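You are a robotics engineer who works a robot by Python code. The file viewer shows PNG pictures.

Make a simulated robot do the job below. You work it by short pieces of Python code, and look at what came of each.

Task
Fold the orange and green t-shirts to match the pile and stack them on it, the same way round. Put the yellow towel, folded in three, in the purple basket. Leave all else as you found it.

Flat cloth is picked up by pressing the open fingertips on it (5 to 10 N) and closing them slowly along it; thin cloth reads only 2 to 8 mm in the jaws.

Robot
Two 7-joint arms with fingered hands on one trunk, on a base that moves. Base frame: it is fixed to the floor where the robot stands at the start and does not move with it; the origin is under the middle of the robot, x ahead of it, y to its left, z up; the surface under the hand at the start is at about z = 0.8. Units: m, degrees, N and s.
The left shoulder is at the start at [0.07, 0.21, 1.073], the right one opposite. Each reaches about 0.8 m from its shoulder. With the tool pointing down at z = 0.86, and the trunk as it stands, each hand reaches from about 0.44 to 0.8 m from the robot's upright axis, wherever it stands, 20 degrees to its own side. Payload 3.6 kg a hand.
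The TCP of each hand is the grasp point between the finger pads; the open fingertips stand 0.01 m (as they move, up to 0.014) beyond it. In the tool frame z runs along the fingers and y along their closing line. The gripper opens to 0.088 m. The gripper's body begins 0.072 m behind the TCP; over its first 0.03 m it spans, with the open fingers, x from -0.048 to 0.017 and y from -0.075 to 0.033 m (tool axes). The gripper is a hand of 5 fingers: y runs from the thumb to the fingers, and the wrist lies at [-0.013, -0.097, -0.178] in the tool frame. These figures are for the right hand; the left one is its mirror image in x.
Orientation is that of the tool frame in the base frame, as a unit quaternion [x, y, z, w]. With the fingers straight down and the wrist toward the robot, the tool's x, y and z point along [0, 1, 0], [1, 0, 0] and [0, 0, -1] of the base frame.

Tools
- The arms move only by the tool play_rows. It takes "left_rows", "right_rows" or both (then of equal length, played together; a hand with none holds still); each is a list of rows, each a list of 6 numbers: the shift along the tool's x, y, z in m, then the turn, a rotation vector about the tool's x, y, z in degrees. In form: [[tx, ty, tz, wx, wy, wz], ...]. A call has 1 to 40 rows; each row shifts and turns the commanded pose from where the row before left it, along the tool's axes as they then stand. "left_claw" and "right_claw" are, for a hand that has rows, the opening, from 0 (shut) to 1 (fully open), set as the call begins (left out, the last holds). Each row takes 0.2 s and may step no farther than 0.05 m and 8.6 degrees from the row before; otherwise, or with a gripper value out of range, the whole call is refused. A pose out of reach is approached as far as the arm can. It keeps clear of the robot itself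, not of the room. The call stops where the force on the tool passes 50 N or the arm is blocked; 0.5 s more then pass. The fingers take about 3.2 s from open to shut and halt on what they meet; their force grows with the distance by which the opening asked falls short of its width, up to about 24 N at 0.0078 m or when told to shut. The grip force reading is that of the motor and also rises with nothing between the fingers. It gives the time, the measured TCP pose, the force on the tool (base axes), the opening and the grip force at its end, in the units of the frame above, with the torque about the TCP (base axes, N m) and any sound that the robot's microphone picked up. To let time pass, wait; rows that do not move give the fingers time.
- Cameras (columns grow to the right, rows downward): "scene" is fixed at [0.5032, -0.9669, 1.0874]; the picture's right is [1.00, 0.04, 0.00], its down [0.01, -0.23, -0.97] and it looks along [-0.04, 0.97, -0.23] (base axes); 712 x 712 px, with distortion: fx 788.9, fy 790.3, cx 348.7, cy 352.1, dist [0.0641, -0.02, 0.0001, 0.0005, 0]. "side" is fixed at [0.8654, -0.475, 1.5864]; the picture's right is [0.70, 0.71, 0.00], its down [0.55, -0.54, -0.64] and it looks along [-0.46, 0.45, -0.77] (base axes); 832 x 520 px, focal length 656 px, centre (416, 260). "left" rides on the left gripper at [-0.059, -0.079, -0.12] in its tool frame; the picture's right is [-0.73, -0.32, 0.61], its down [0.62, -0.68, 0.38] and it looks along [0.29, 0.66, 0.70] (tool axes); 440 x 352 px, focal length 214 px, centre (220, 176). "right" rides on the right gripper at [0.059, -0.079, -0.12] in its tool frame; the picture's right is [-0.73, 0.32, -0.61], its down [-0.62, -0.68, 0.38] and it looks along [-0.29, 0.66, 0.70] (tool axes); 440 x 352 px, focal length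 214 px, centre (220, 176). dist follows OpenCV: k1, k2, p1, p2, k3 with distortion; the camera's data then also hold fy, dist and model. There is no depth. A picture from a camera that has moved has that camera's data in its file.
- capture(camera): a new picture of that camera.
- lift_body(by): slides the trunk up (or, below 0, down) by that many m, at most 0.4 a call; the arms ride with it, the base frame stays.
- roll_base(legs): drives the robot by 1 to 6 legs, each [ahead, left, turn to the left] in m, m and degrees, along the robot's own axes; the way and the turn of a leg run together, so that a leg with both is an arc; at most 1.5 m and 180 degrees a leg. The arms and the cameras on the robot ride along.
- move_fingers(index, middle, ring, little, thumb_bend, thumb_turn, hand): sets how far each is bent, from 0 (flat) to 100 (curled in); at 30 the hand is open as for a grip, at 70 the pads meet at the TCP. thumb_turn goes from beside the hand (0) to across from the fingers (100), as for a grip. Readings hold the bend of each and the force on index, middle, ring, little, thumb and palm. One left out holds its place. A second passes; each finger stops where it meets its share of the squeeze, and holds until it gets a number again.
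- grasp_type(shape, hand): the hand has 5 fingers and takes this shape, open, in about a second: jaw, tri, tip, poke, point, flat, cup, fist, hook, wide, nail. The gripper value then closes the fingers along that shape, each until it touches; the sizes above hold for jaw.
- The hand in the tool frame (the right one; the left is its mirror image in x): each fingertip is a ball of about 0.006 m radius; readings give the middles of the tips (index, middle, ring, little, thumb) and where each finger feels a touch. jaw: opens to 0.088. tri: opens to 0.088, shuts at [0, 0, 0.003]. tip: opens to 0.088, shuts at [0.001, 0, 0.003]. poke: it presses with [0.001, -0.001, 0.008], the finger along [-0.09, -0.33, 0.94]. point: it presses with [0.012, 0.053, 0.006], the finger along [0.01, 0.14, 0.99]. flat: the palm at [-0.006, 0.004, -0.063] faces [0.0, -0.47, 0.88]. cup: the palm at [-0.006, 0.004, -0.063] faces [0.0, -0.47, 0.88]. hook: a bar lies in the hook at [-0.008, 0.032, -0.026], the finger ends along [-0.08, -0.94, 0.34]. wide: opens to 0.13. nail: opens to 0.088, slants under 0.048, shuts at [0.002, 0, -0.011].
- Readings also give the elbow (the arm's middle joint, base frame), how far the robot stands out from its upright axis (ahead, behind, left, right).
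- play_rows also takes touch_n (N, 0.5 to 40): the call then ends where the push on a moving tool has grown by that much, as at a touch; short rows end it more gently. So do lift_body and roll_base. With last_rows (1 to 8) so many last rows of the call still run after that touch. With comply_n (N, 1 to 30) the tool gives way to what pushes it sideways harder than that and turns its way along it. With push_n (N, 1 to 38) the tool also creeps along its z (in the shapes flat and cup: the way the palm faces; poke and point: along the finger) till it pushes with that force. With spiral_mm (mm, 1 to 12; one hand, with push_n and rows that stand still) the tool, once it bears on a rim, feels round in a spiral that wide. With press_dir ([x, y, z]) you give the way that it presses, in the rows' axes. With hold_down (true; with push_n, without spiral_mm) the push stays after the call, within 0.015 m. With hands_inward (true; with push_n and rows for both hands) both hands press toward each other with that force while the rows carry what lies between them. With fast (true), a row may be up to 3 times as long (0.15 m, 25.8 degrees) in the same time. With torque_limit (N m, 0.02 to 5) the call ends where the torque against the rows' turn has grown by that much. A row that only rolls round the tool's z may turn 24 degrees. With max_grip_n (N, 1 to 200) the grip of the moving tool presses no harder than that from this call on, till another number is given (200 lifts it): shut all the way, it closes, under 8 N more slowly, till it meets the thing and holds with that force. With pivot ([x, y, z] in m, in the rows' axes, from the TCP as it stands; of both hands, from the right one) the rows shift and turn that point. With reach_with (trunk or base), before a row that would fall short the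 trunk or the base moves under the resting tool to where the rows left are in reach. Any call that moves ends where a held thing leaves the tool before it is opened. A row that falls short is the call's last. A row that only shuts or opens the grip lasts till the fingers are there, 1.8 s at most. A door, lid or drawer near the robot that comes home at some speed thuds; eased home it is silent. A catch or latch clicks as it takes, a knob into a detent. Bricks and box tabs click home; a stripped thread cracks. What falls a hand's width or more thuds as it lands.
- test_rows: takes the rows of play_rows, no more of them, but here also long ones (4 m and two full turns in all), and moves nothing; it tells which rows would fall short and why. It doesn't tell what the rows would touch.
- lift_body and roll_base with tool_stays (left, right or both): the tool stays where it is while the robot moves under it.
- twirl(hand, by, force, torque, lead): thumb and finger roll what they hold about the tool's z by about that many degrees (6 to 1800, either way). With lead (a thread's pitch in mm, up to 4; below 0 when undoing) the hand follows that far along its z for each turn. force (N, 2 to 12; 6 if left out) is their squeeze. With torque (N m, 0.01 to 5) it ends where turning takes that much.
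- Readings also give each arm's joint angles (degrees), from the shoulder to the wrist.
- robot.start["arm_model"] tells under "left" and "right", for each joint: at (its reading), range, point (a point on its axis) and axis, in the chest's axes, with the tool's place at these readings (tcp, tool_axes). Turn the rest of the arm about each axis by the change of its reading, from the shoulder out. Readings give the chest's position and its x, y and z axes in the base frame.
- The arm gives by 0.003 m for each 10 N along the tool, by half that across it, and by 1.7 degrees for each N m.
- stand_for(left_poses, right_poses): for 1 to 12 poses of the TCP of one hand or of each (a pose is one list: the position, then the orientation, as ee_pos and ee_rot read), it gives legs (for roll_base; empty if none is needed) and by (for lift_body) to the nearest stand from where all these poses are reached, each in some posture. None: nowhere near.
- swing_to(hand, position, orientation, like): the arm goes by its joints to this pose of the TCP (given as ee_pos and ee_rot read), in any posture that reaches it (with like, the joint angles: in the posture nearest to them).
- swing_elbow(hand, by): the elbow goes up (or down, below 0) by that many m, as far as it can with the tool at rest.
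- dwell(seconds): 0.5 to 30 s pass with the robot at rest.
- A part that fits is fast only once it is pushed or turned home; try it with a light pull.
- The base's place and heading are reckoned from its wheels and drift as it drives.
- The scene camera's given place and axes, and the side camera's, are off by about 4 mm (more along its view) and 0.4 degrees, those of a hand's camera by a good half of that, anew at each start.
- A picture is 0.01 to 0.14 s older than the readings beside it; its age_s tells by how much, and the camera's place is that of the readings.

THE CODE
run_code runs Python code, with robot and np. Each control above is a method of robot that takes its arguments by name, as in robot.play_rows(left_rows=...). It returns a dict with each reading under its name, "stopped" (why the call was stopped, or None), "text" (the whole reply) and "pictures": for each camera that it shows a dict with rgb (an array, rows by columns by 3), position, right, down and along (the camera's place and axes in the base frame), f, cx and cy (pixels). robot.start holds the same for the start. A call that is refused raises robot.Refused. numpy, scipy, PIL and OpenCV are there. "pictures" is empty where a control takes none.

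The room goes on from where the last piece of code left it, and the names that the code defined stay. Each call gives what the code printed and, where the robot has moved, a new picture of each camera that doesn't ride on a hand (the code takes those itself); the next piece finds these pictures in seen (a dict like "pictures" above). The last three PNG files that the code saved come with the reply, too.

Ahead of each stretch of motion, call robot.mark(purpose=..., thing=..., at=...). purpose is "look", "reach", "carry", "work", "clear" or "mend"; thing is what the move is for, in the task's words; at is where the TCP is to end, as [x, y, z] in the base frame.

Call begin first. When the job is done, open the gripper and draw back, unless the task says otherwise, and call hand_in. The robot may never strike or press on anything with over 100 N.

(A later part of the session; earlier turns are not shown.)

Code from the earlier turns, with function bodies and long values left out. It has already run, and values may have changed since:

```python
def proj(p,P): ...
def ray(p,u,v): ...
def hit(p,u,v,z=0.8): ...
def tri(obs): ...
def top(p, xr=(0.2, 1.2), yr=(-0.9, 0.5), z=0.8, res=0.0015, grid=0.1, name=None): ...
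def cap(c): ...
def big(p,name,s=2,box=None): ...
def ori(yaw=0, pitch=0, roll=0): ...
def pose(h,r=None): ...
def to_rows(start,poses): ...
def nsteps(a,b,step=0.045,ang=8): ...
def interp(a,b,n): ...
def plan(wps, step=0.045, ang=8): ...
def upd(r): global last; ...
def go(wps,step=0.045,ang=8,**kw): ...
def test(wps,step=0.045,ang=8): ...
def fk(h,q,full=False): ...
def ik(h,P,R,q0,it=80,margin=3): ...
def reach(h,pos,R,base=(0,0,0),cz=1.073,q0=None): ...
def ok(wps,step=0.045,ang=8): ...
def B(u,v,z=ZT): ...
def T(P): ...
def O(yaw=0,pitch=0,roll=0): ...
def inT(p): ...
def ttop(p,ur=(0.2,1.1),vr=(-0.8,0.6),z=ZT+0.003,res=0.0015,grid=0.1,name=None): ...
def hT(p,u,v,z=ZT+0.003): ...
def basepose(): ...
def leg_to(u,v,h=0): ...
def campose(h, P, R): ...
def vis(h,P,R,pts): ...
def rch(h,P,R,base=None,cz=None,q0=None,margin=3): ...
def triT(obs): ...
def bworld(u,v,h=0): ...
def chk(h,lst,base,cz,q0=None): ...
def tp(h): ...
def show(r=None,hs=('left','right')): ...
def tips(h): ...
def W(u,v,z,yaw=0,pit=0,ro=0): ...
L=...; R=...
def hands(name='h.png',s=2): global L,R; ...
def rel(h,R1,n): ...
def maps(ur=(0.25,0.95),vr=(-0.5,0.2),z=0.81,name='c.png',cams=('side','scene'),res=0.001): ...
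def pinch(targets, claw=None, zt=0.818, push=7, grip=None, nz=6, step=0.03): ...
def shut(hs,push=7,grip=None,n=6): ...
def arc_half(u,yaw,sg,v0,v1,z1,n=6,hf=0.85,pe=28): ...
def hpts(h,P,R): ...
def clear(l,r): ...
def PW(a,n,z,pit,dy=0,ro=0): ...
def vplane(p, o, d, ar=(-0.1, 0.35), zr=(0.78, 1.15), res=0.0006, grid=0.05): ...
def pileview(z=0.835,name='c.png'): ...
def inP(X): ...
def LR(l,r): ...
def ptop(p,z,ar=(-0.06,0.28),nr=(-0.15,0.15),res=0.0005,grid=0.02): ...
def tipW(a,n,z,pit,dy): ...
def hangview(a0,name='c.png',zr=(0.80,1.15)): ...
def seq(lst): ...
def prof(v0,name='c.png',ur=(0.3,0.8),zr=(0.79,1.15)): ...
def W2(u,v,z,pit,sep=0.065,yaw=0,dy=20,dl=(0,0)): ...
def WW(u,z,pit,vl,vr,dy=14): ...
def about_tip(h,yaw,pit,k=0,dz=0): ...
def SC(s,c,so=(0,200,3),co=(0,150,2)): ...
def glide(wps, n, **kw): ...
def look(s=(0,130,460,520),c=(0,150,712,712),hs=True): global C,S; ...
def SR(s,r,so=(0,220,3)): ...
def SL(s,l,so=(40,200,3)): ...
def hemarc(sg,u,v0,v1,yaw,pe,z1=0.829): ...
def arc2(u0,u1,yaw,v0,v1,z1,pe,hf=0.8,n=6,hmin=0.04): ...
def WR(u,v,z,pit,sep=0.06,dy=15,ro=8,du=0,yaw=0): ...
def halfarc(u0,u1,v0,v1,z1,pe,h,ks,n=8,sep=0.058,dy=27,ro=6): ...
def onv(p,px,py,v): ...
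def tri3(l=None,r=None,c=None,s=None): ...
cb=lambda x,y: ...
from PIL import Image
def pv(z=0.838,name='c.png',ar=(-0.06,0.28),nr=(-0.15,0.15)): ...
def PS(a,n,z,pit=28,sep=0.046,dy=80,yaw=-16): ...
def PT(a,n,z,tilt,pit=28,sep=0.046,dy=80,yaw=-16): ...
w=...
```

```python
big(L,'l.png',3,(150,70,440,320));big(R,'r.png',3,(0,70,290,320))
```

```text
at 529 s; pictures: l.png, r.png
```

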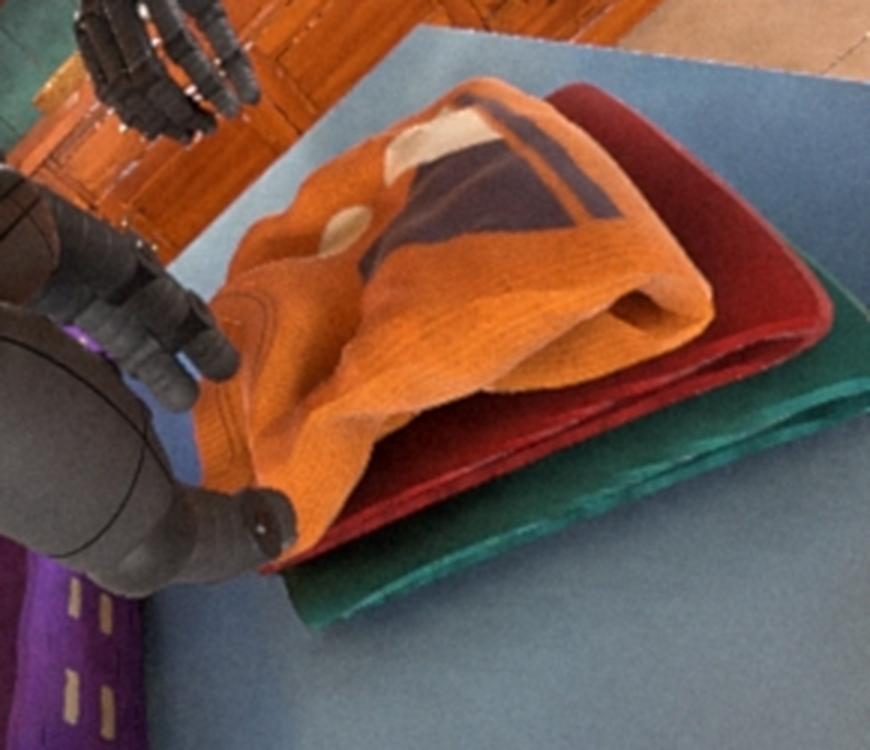

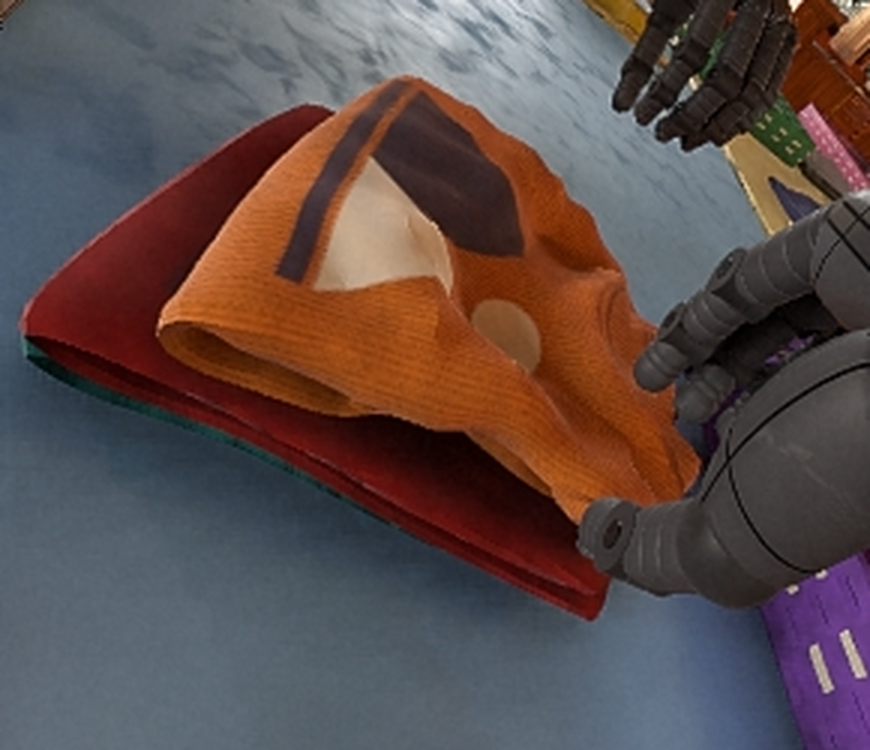

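```python
def f(l,r):
    X,e=triT([(L,150+l[0]/3,70+l[1]/3),(R,r[0]/3,70+r[1]/3)]);return inP(X),np.round(e,4)
for n,l,r in [('sun',(345,232),(505,335)),('stripeL',(612,217),(398,82)),('stripeR',(462,100),(290,280)),('junc',(505,137),(372,157)),('collar',(275,325),(603,315)),('peak',(362,277),(522,255))]:
    print(n,f(l,r))
for n,p,x,y in [('foldL',L,150+712/3,70+315/3),('foldR',R,160/3,70+330/3)]:
    print(n,inP(hT(p,x,y,0.853)))
for n,p,x,y in [('redL',L,150+830/3,70+310/3),('redR',R,25/3,70+320/3),('redfarR',R,598/3,70+618/3),('redfarL',L,150+262/3,70+573/3)]:
    print(n,inP(hT(p,x,y,0.835)))
```

```text
sun (array([ 0.1097, -0.048 ,  0.8708]), array([0.0007, 0.0007]))
stripeL (array([0.0329, 0.0507, 0.8808]), array([0.0014, 0.0014]))
stripeR (array([ 0.0405, -0.0776,  0.8732]), array([0.002, 0.002]))
junc (array([ 0.0397, -0.0142,  0.8826]), array([0.0024, 0.0024]))
collar (array([ 0.1501, -0.009 ,  0.8764]), array([0.0011, 0.0011]))
peak (array([ 0.1073, -0.0028,  0.8755]), array([0.0011, 0.0011]))
foldL [0.0269 0.0719 0.853 ]
foldR [ 0.0243 -0.0952  0.853 ]
redL [0.0041 0.0725 0.835 ]
redR [-0.0015 -0.0949  0.835 ]
redfarR [ 0.1859 -0.1159  0.835 ]
redfarL [0.1961 0.0688 0.835 ]
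at 529 s; pictures: none, as the robot has not moved
```

```python
S=cap('side');C=cap('scene')
big(S,'s.png',7,(430,175,580,315));big(C,'c.png',6,(280,305,465,405))
ttop(S,(0.33,0.66),(0.08,0.44),z=0.82,res=0.0004,grid=0.05,name='t.png')
```

```text
at 529 s; pictures: s.png, c.png, t.png
```

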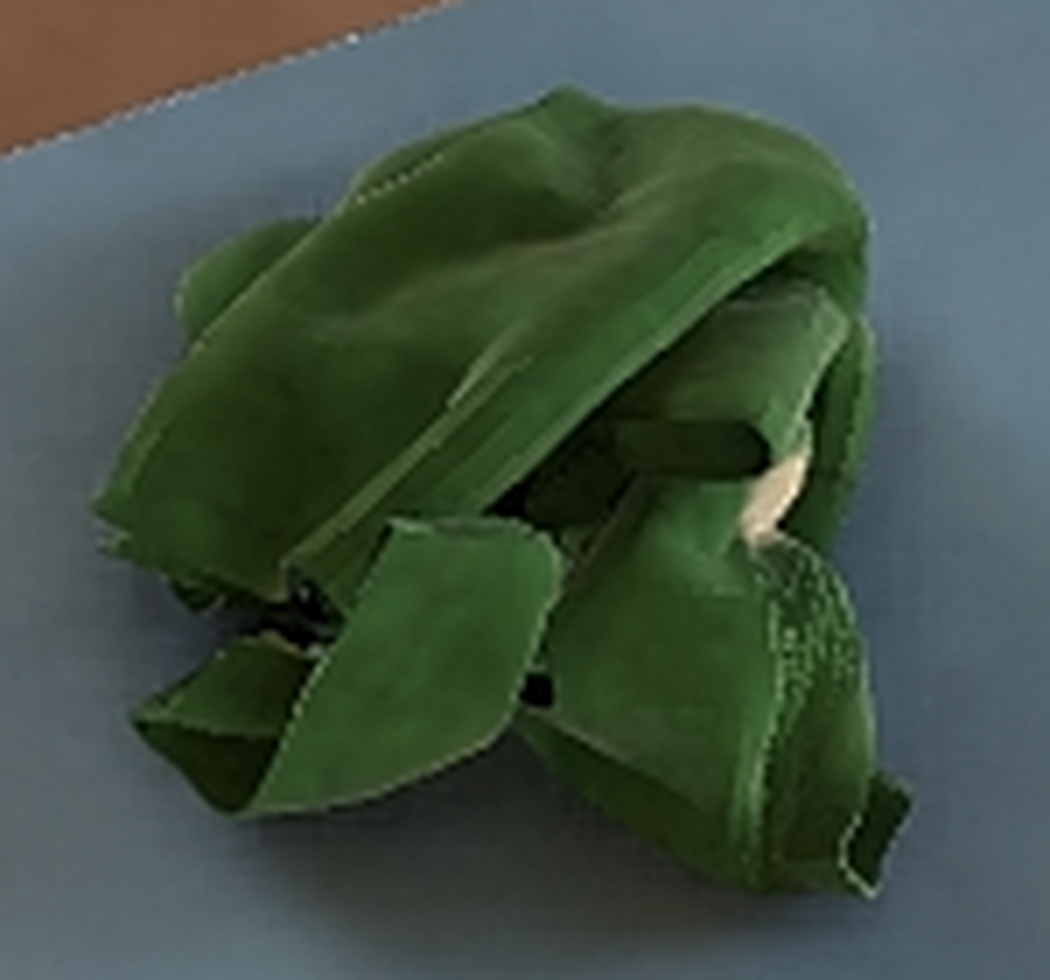

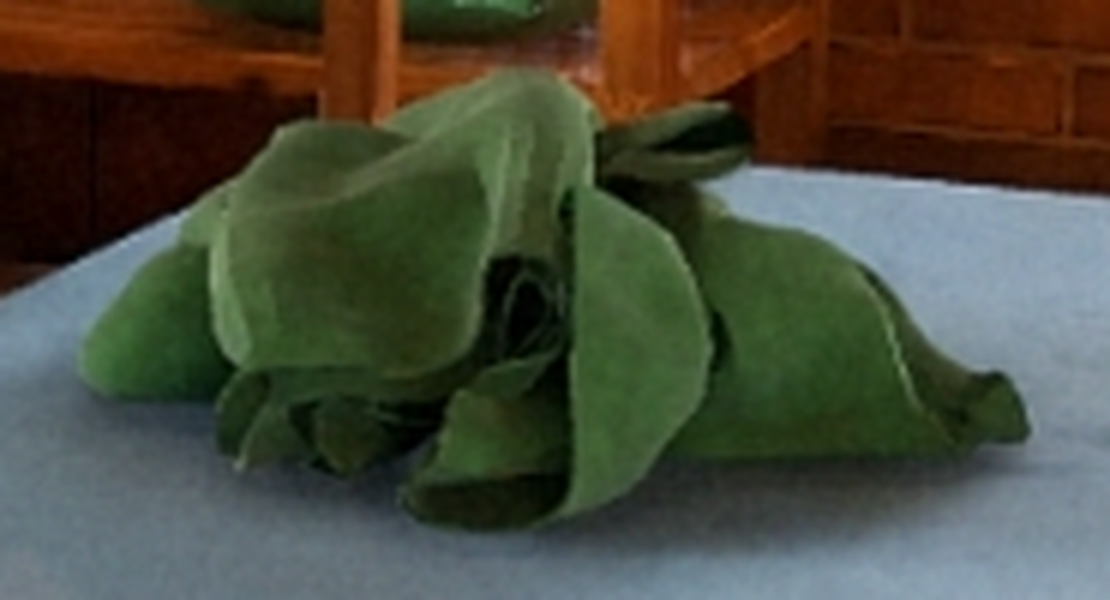

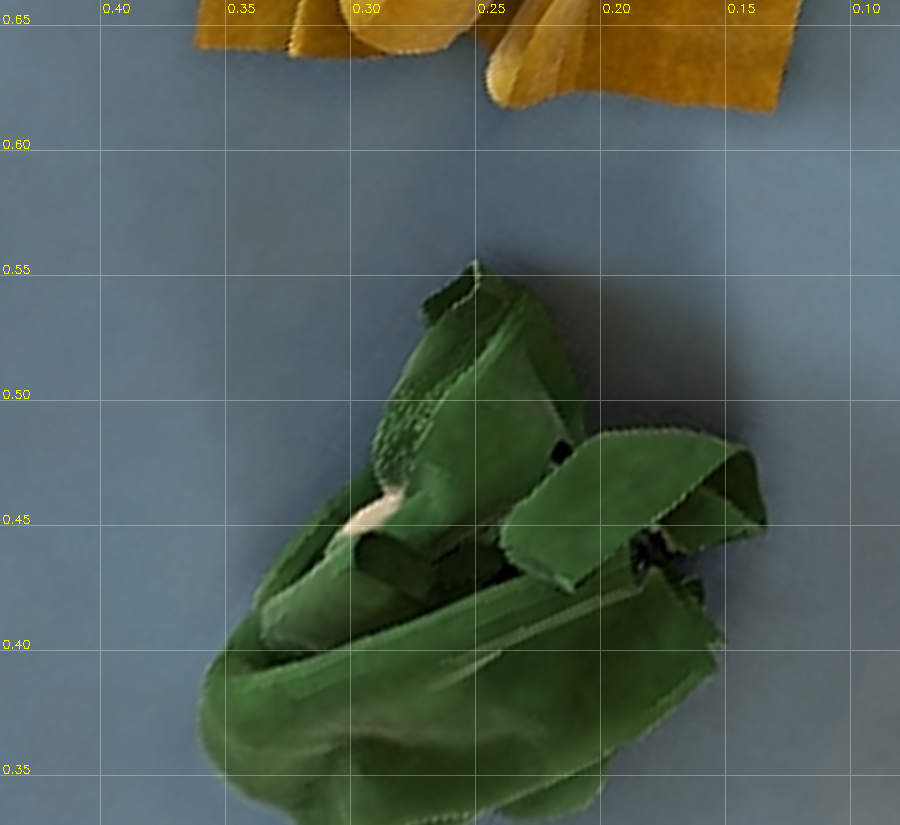

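```python
robot.mark(purpose='reach',thing='green t-shirt',at=list(B(0.48,0.25,0.9)))
upd(robot.lift_body(by=0.157));show()
hands();pv(0.87)
```

```text
t 531.4 stopped None base [  0.062  -0.526 -14.75 ] cz 1.3991
  left [ 0.5    -0.5458  1.0855] F [-0.6 -1.9  0.2] open 0.031 g 0.2 ff [0.0, 0.0, 0.0, 0.2, 0.0, 0.0] q [59, 58, -85, 110, 114, -31, -59]
  right [ 0.4355 -0.7681  1.0855] F [ 0.7 -2.1 -1.6] open 0.0317 g 0.2 ff [0.0, 0.1, 0.1, 0.0, 0.0, 0.1] q [55, 65, -82, 111, 120, -32, -65]
at 531 s; pictures: scene, side, h.png, c.png
```

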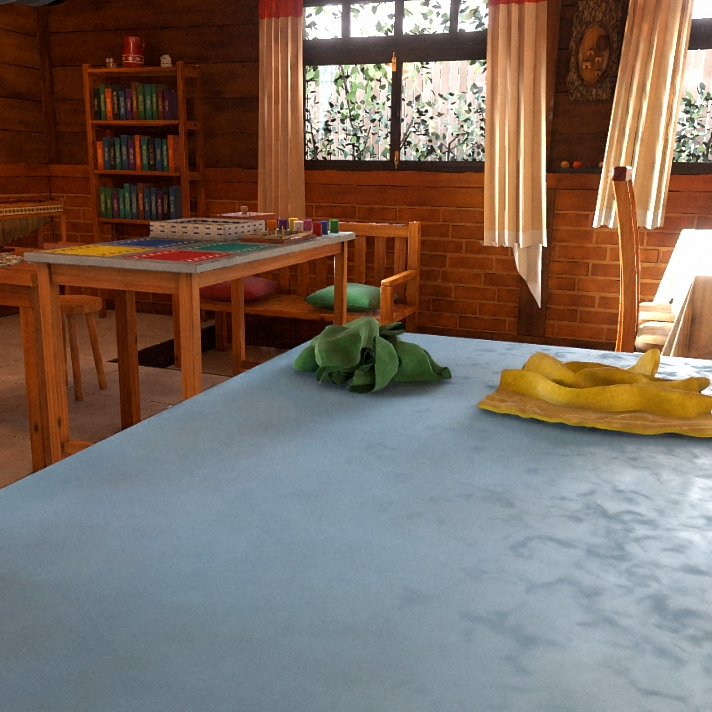

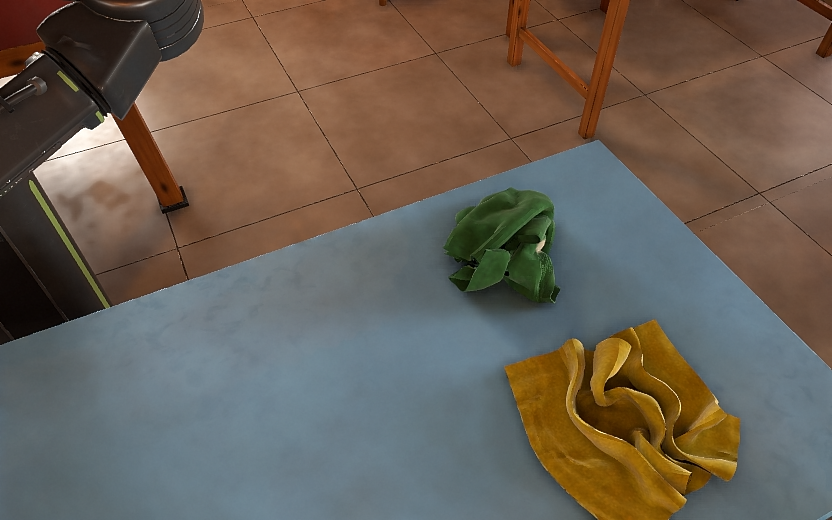

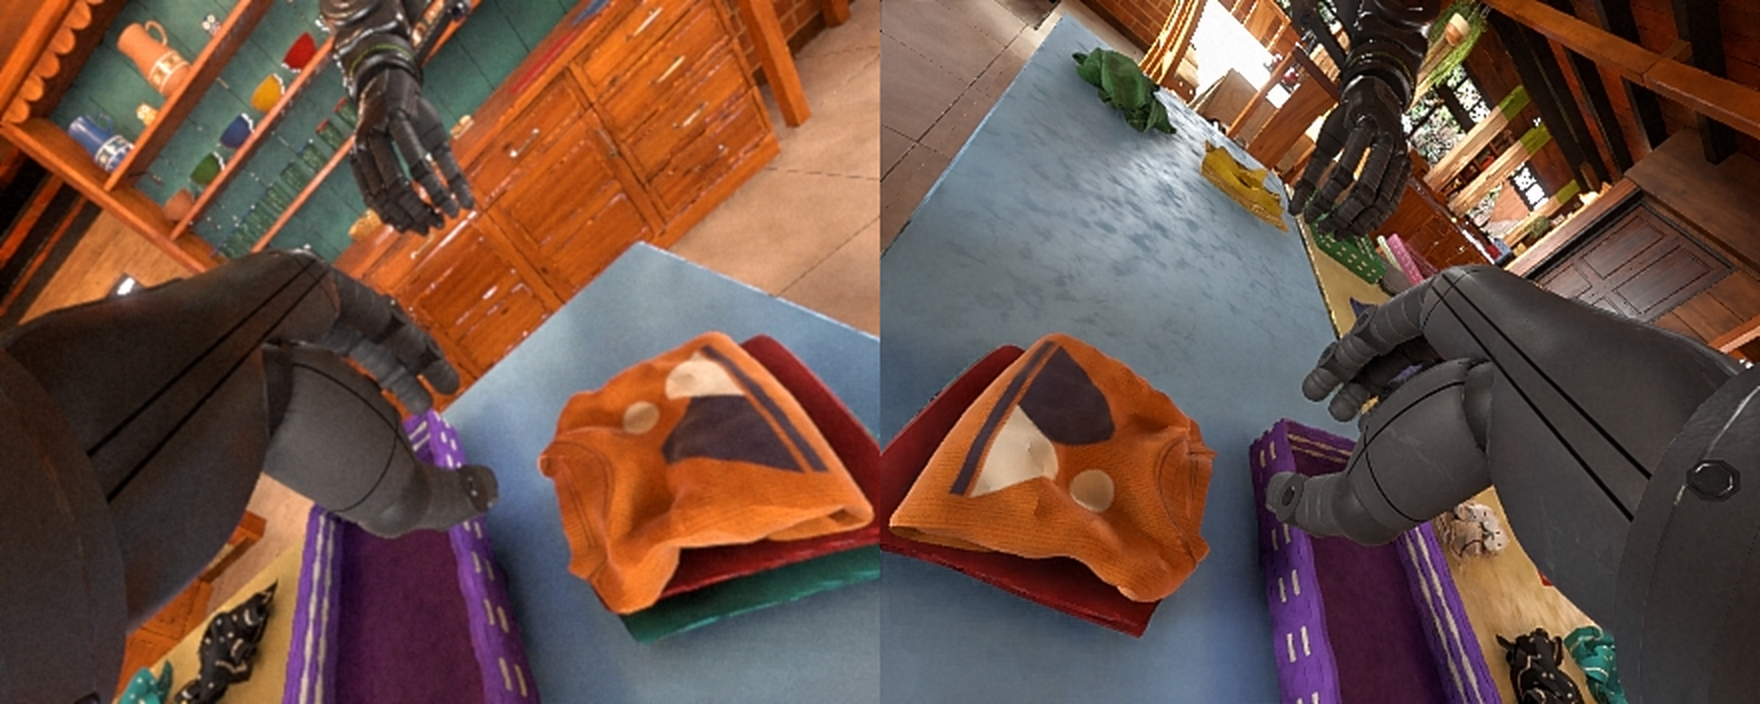

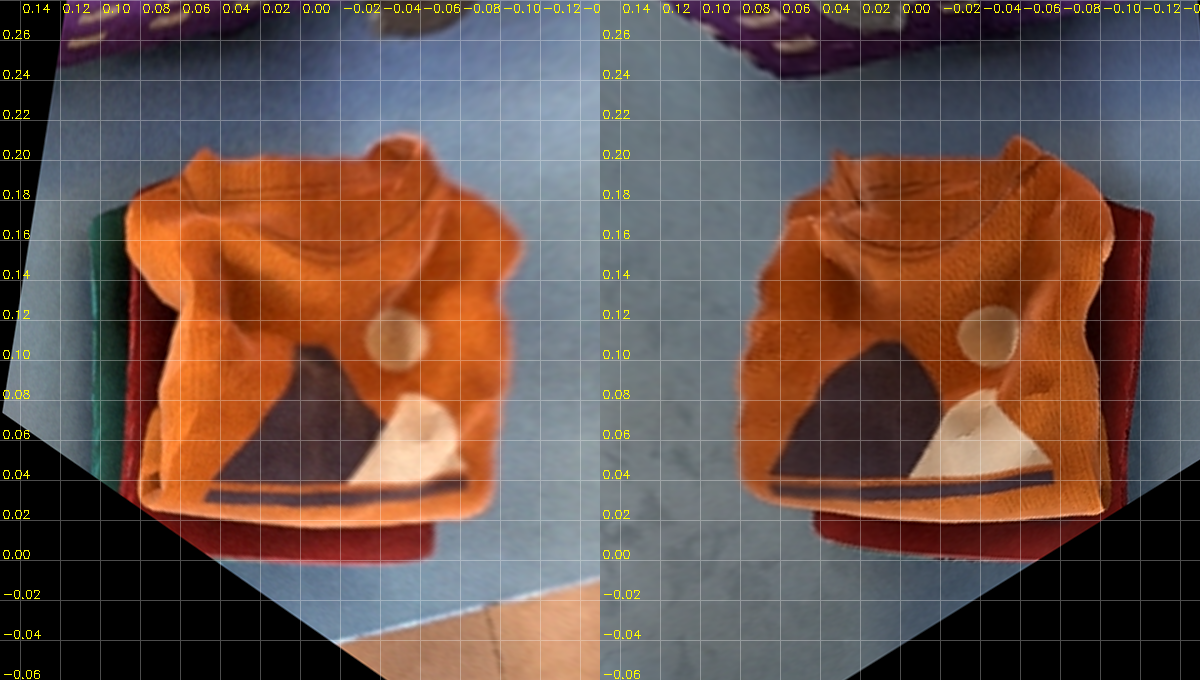

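```python
upd(robot.roll_base(legs=[leg_to(0.04,0.24,0)]));show()
hands()
a=ttop(L,(0.3,0.62),(0.08,0.42),z=0.84,res=0.0004,grid=0.05);b=ttop(R,(0.3,0.62),(0.08,0.42),z=0.84,res=0.0004,grid=0.05)
Image.fromarray(np.hstack([np.array(a),np.array(b)])).save('c.png')
```

```text
t 536.0 stopped None base [ 0.044  0.233 -1.65 ] cz 1.3989
  left [0.4769 0.3115 1.0862] F [-0.1 -0.9 -0.1] open 0.031 g 0.0 ff [0.0, 0.1, 0.0, 0.0, 0.0, 0.1] q [59, 58, -85, 110, 114, -31, -59]
  right [0.4653 0.0803 1.0858] F [ 0.9 -0.5 -0.8] open 0.0317 g 0.0 ff [0.0, 0.0, 0.1, 0.0, 0.0, 0.0] q [55, 65, -82, 111, 120, -32, -65]
at 536 s; pictures: scene, side, h.png, c.png
```

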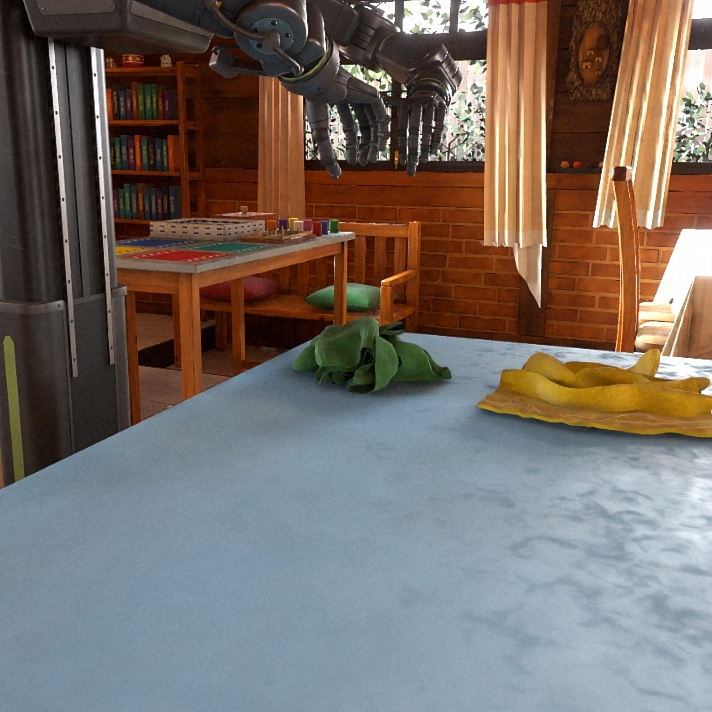

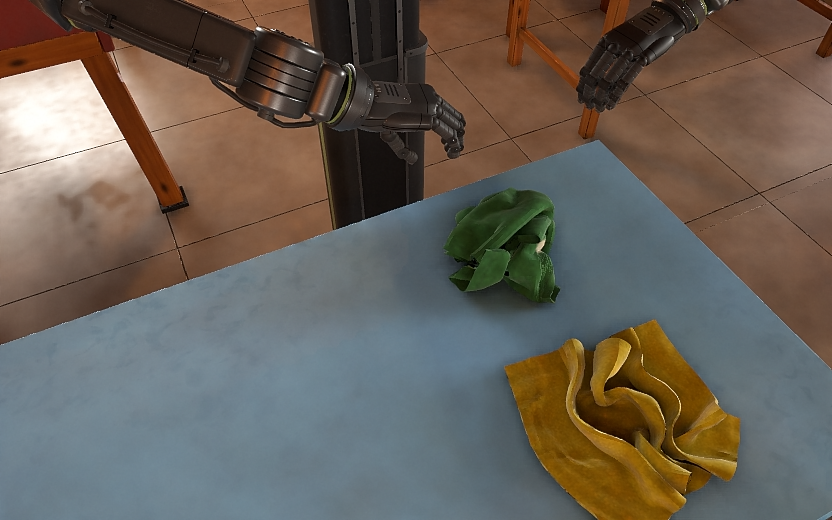

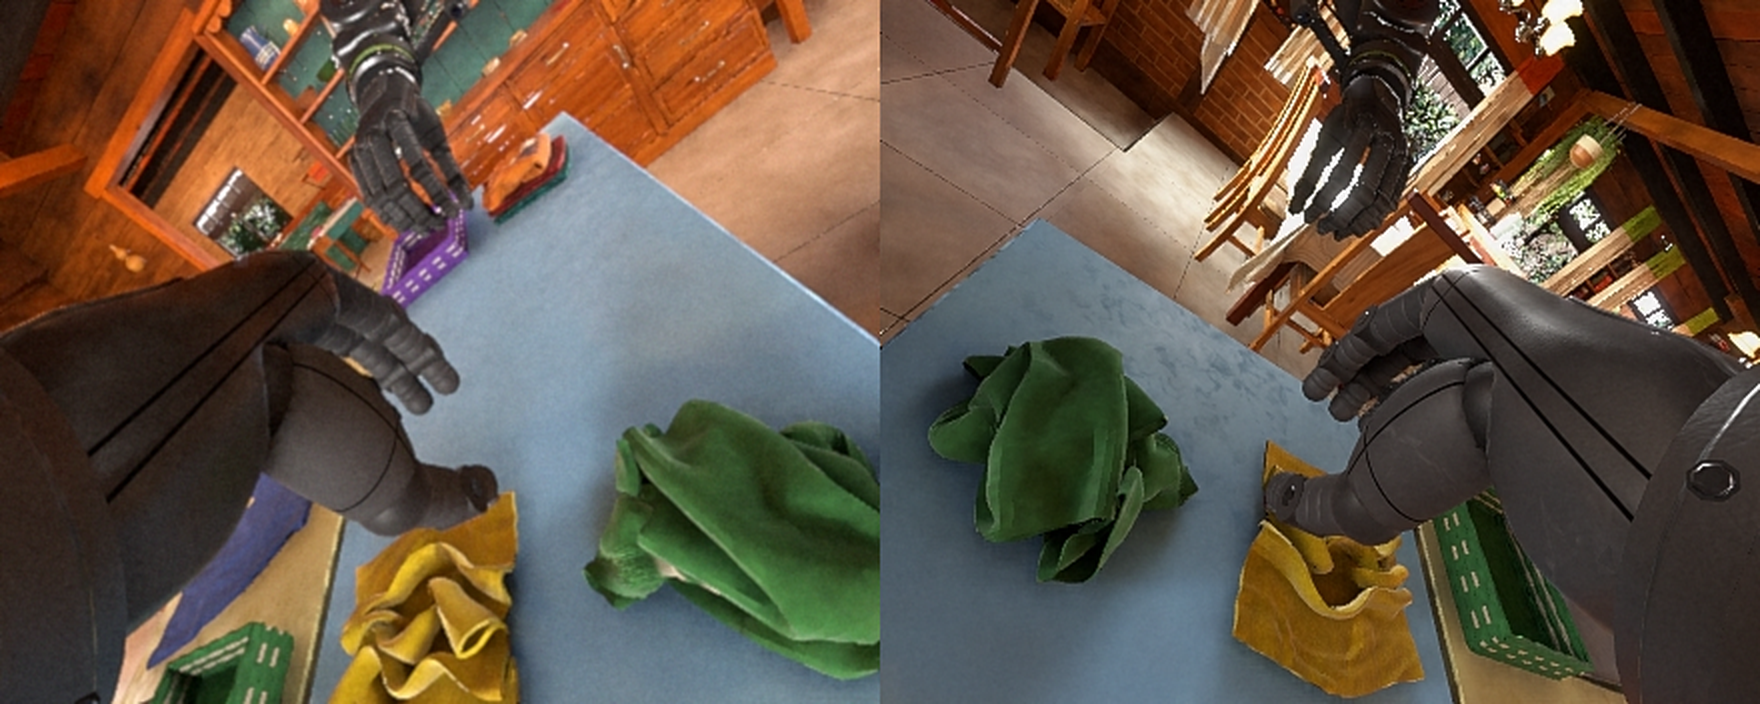

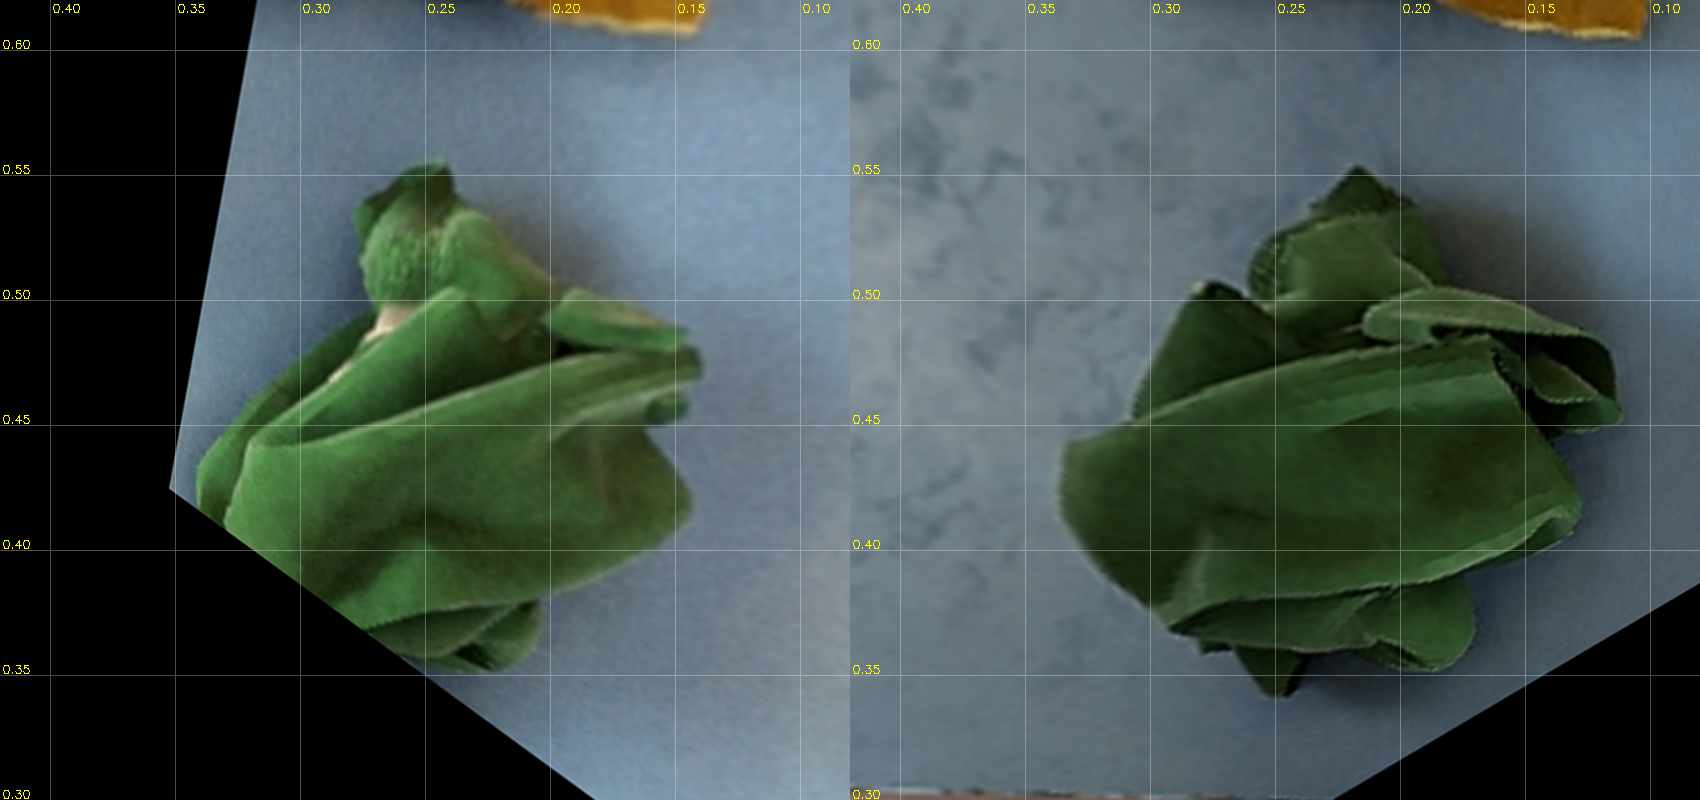

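```python
def enh(p,name,s,box,g=0.7):
    im=Image.fromarray(p['rgb']).crop(box);im=im.resize((int(im.width*s),int(im.height*s)),Image.BICUBIC)
    a=np.asarray(im).astype(float)/255;a=np.clip(a/np.percentile(a[...,1],99.5),0,1)**g
    Image.fromarray((a*255).astype(np.uint8)).save(name)
enh(L,'l.png',6,(280,185,440,350));enh(R,'r.png',7,(15,160,170,300))
S=cap('side');C=cap('scene');enh(C,'c.png',7,(285,310,460,400))
```

```text
at 536 s; pictures: l.png, r.png, c.png
```

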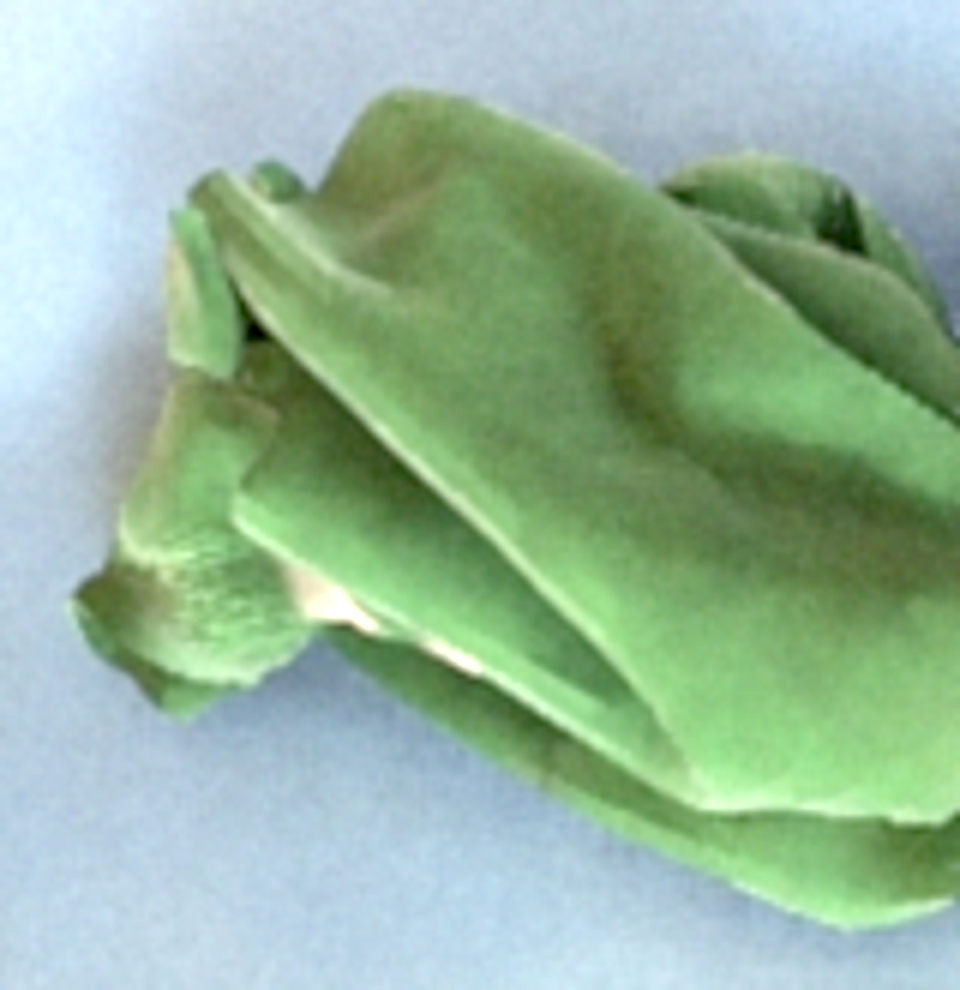

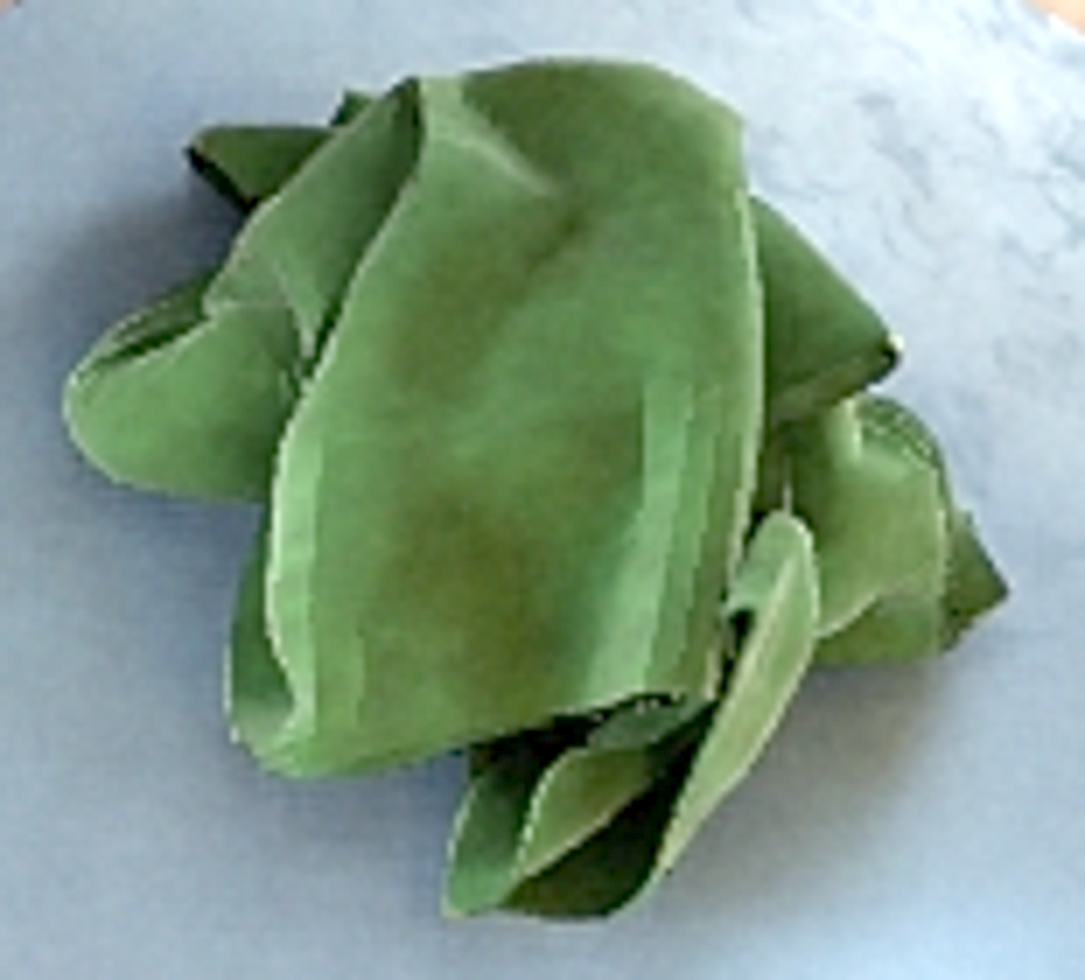

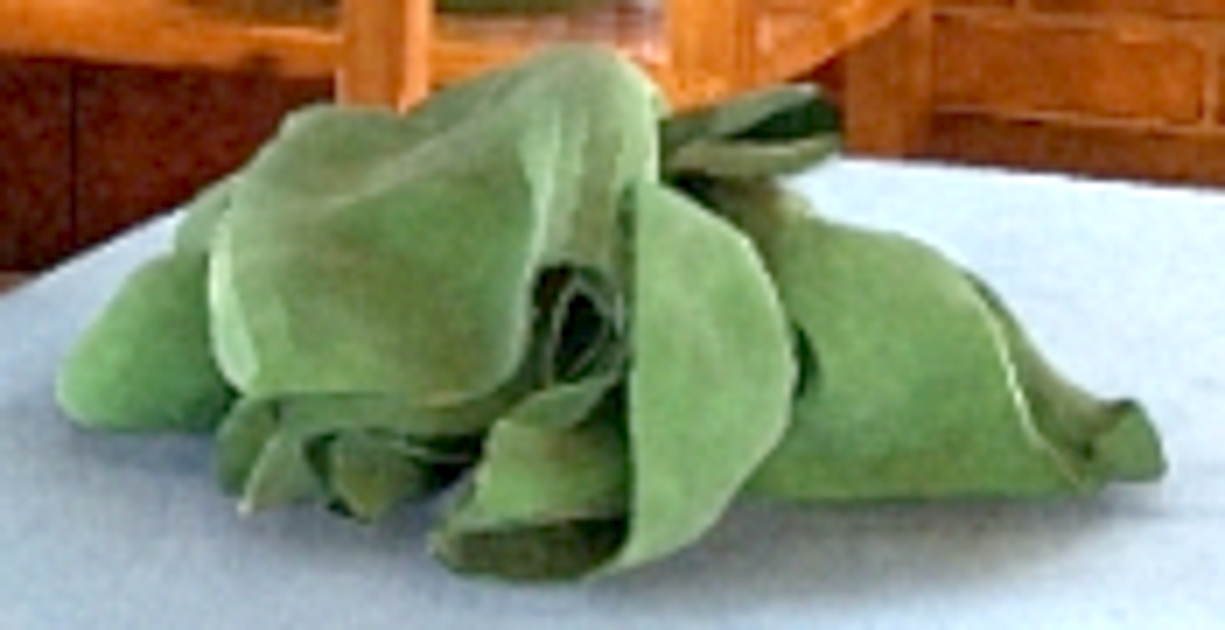

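```python
w={'left':[W(0.53,0.262,0.915,-75,0)]}
if ok(w):
    robot.mark(purpose='reach',thing='green t-shirt',at=list(B(0.535,0.245,0.816)))
    go(w,0.04,left_claw=0.75)
    hands();enh(L,'l.png',4,(180,100,440,352),0.85)
```

```text
t 537.6 stopped None base [ 0.044  0.233 -1.65 ] cz 1.3994
  left [0.5305 0.2628 0.9148] F [-0.2 -1.6  0.3] open 0.0658 g 0.0 ff [0.1, 0.0, 0.0, 0.0, 0.0, 0.0] q [58, 29, -100, 77, 88, -27, -34]
at 538 s; pictures: scene, side, h.png, l.png
```

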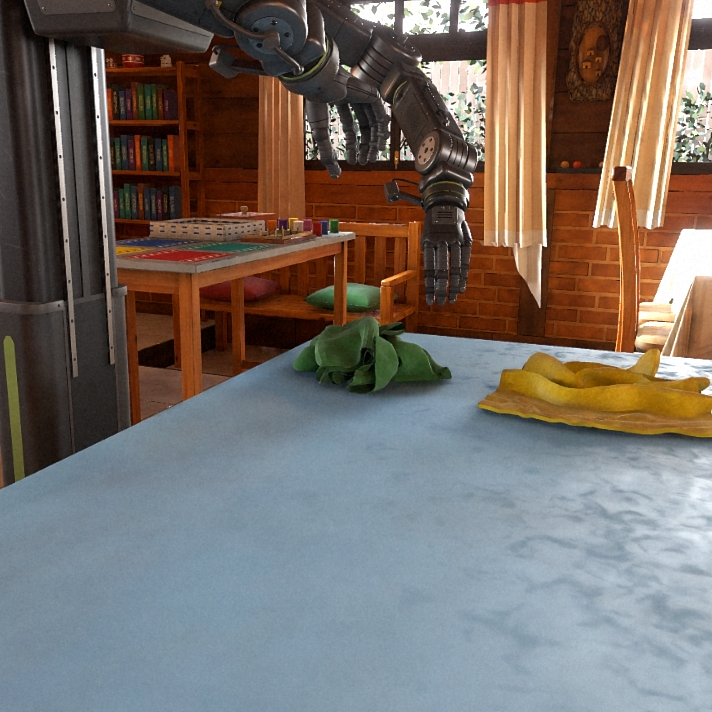

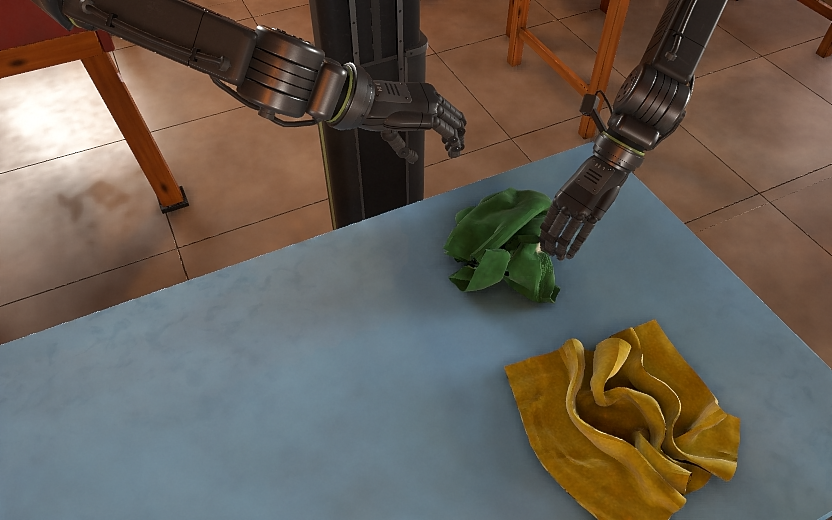

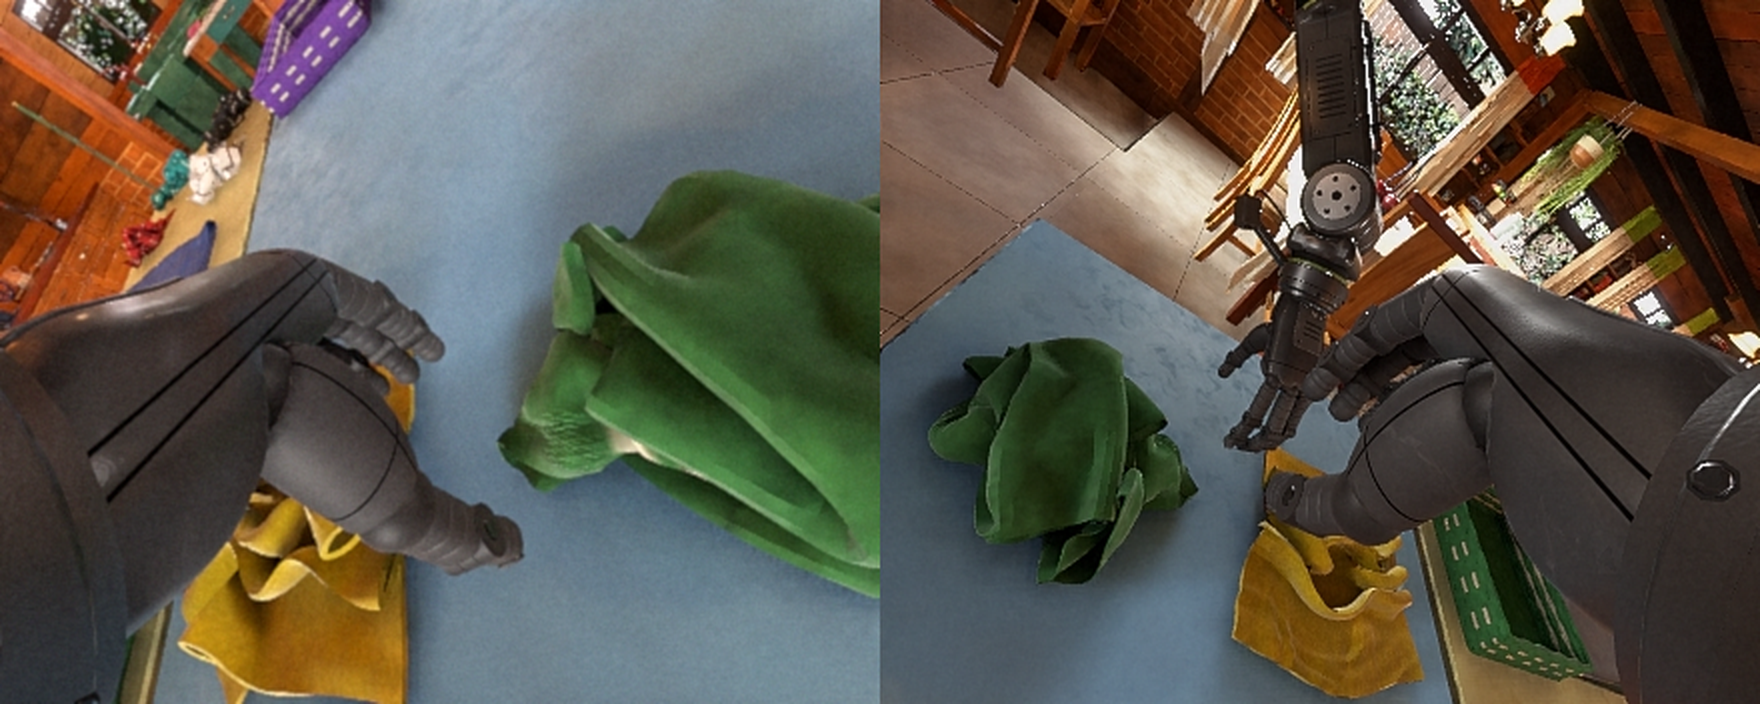

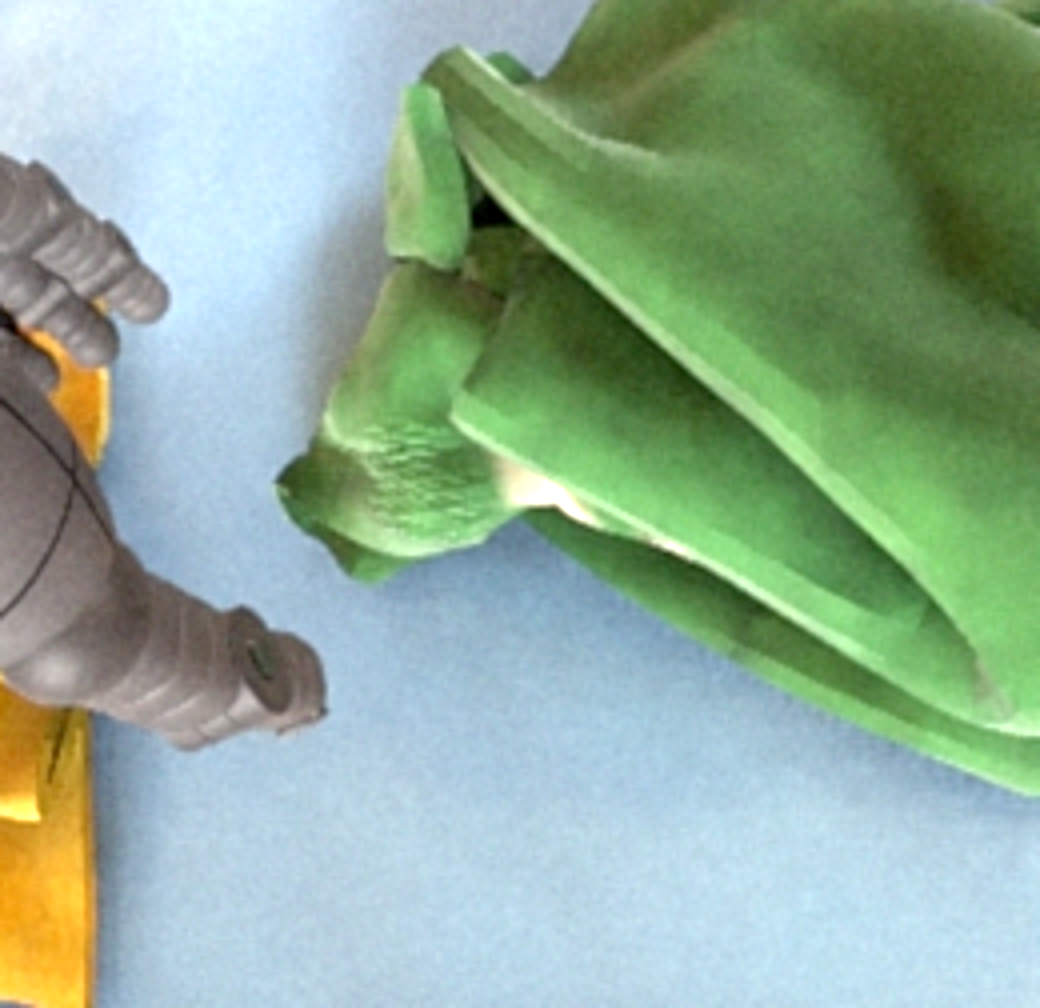

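```python
S=cap('side');C=cap('scene')
print(triT([(L,250,221.3),(R,159,244.6)]))
print(triT([(S,430+875/7,175+893/7),(C,285+1160/7,310+440/7)]))
a=ttop(L,(0.44,0.62),(0.14,0.34),z=0.825,res=0.0003,grid=0.02);b=ttop(R,(0.44,0.62),(0.14,0.34),z=0.825,res=0.0003,grid=0.02);c=ttop(S,(0.44,0.62),(0.14,0.34),z=0.825,res=0.0003,grid=0.02)
Image.fromarray(np.hstack([np.array(a),np.array(b),np.array(c)])).save('c.png')
```

```text
(array([0.5632, 0.232 , 0.8197]), array([0.0013, 0.0013]))
(array([0.5495, 0.2553, 0.8131]), array([0.0028, 0.0028]))
at 538 s; pictures: none, as the robot has not moved
```

View c.png

```text
The path c.png is not an absolute path, it should start with `/`. Maybe you meant /c.png?
```

```python
import os;print(os.getcwd())
Image.fromarray(np.hstack([np.array(a),np.array(b),np.array(c)])).save('d.png')
```

```text
/workdir/runs/start0
at 538 s; pictures: none, as the robot has not moved
```

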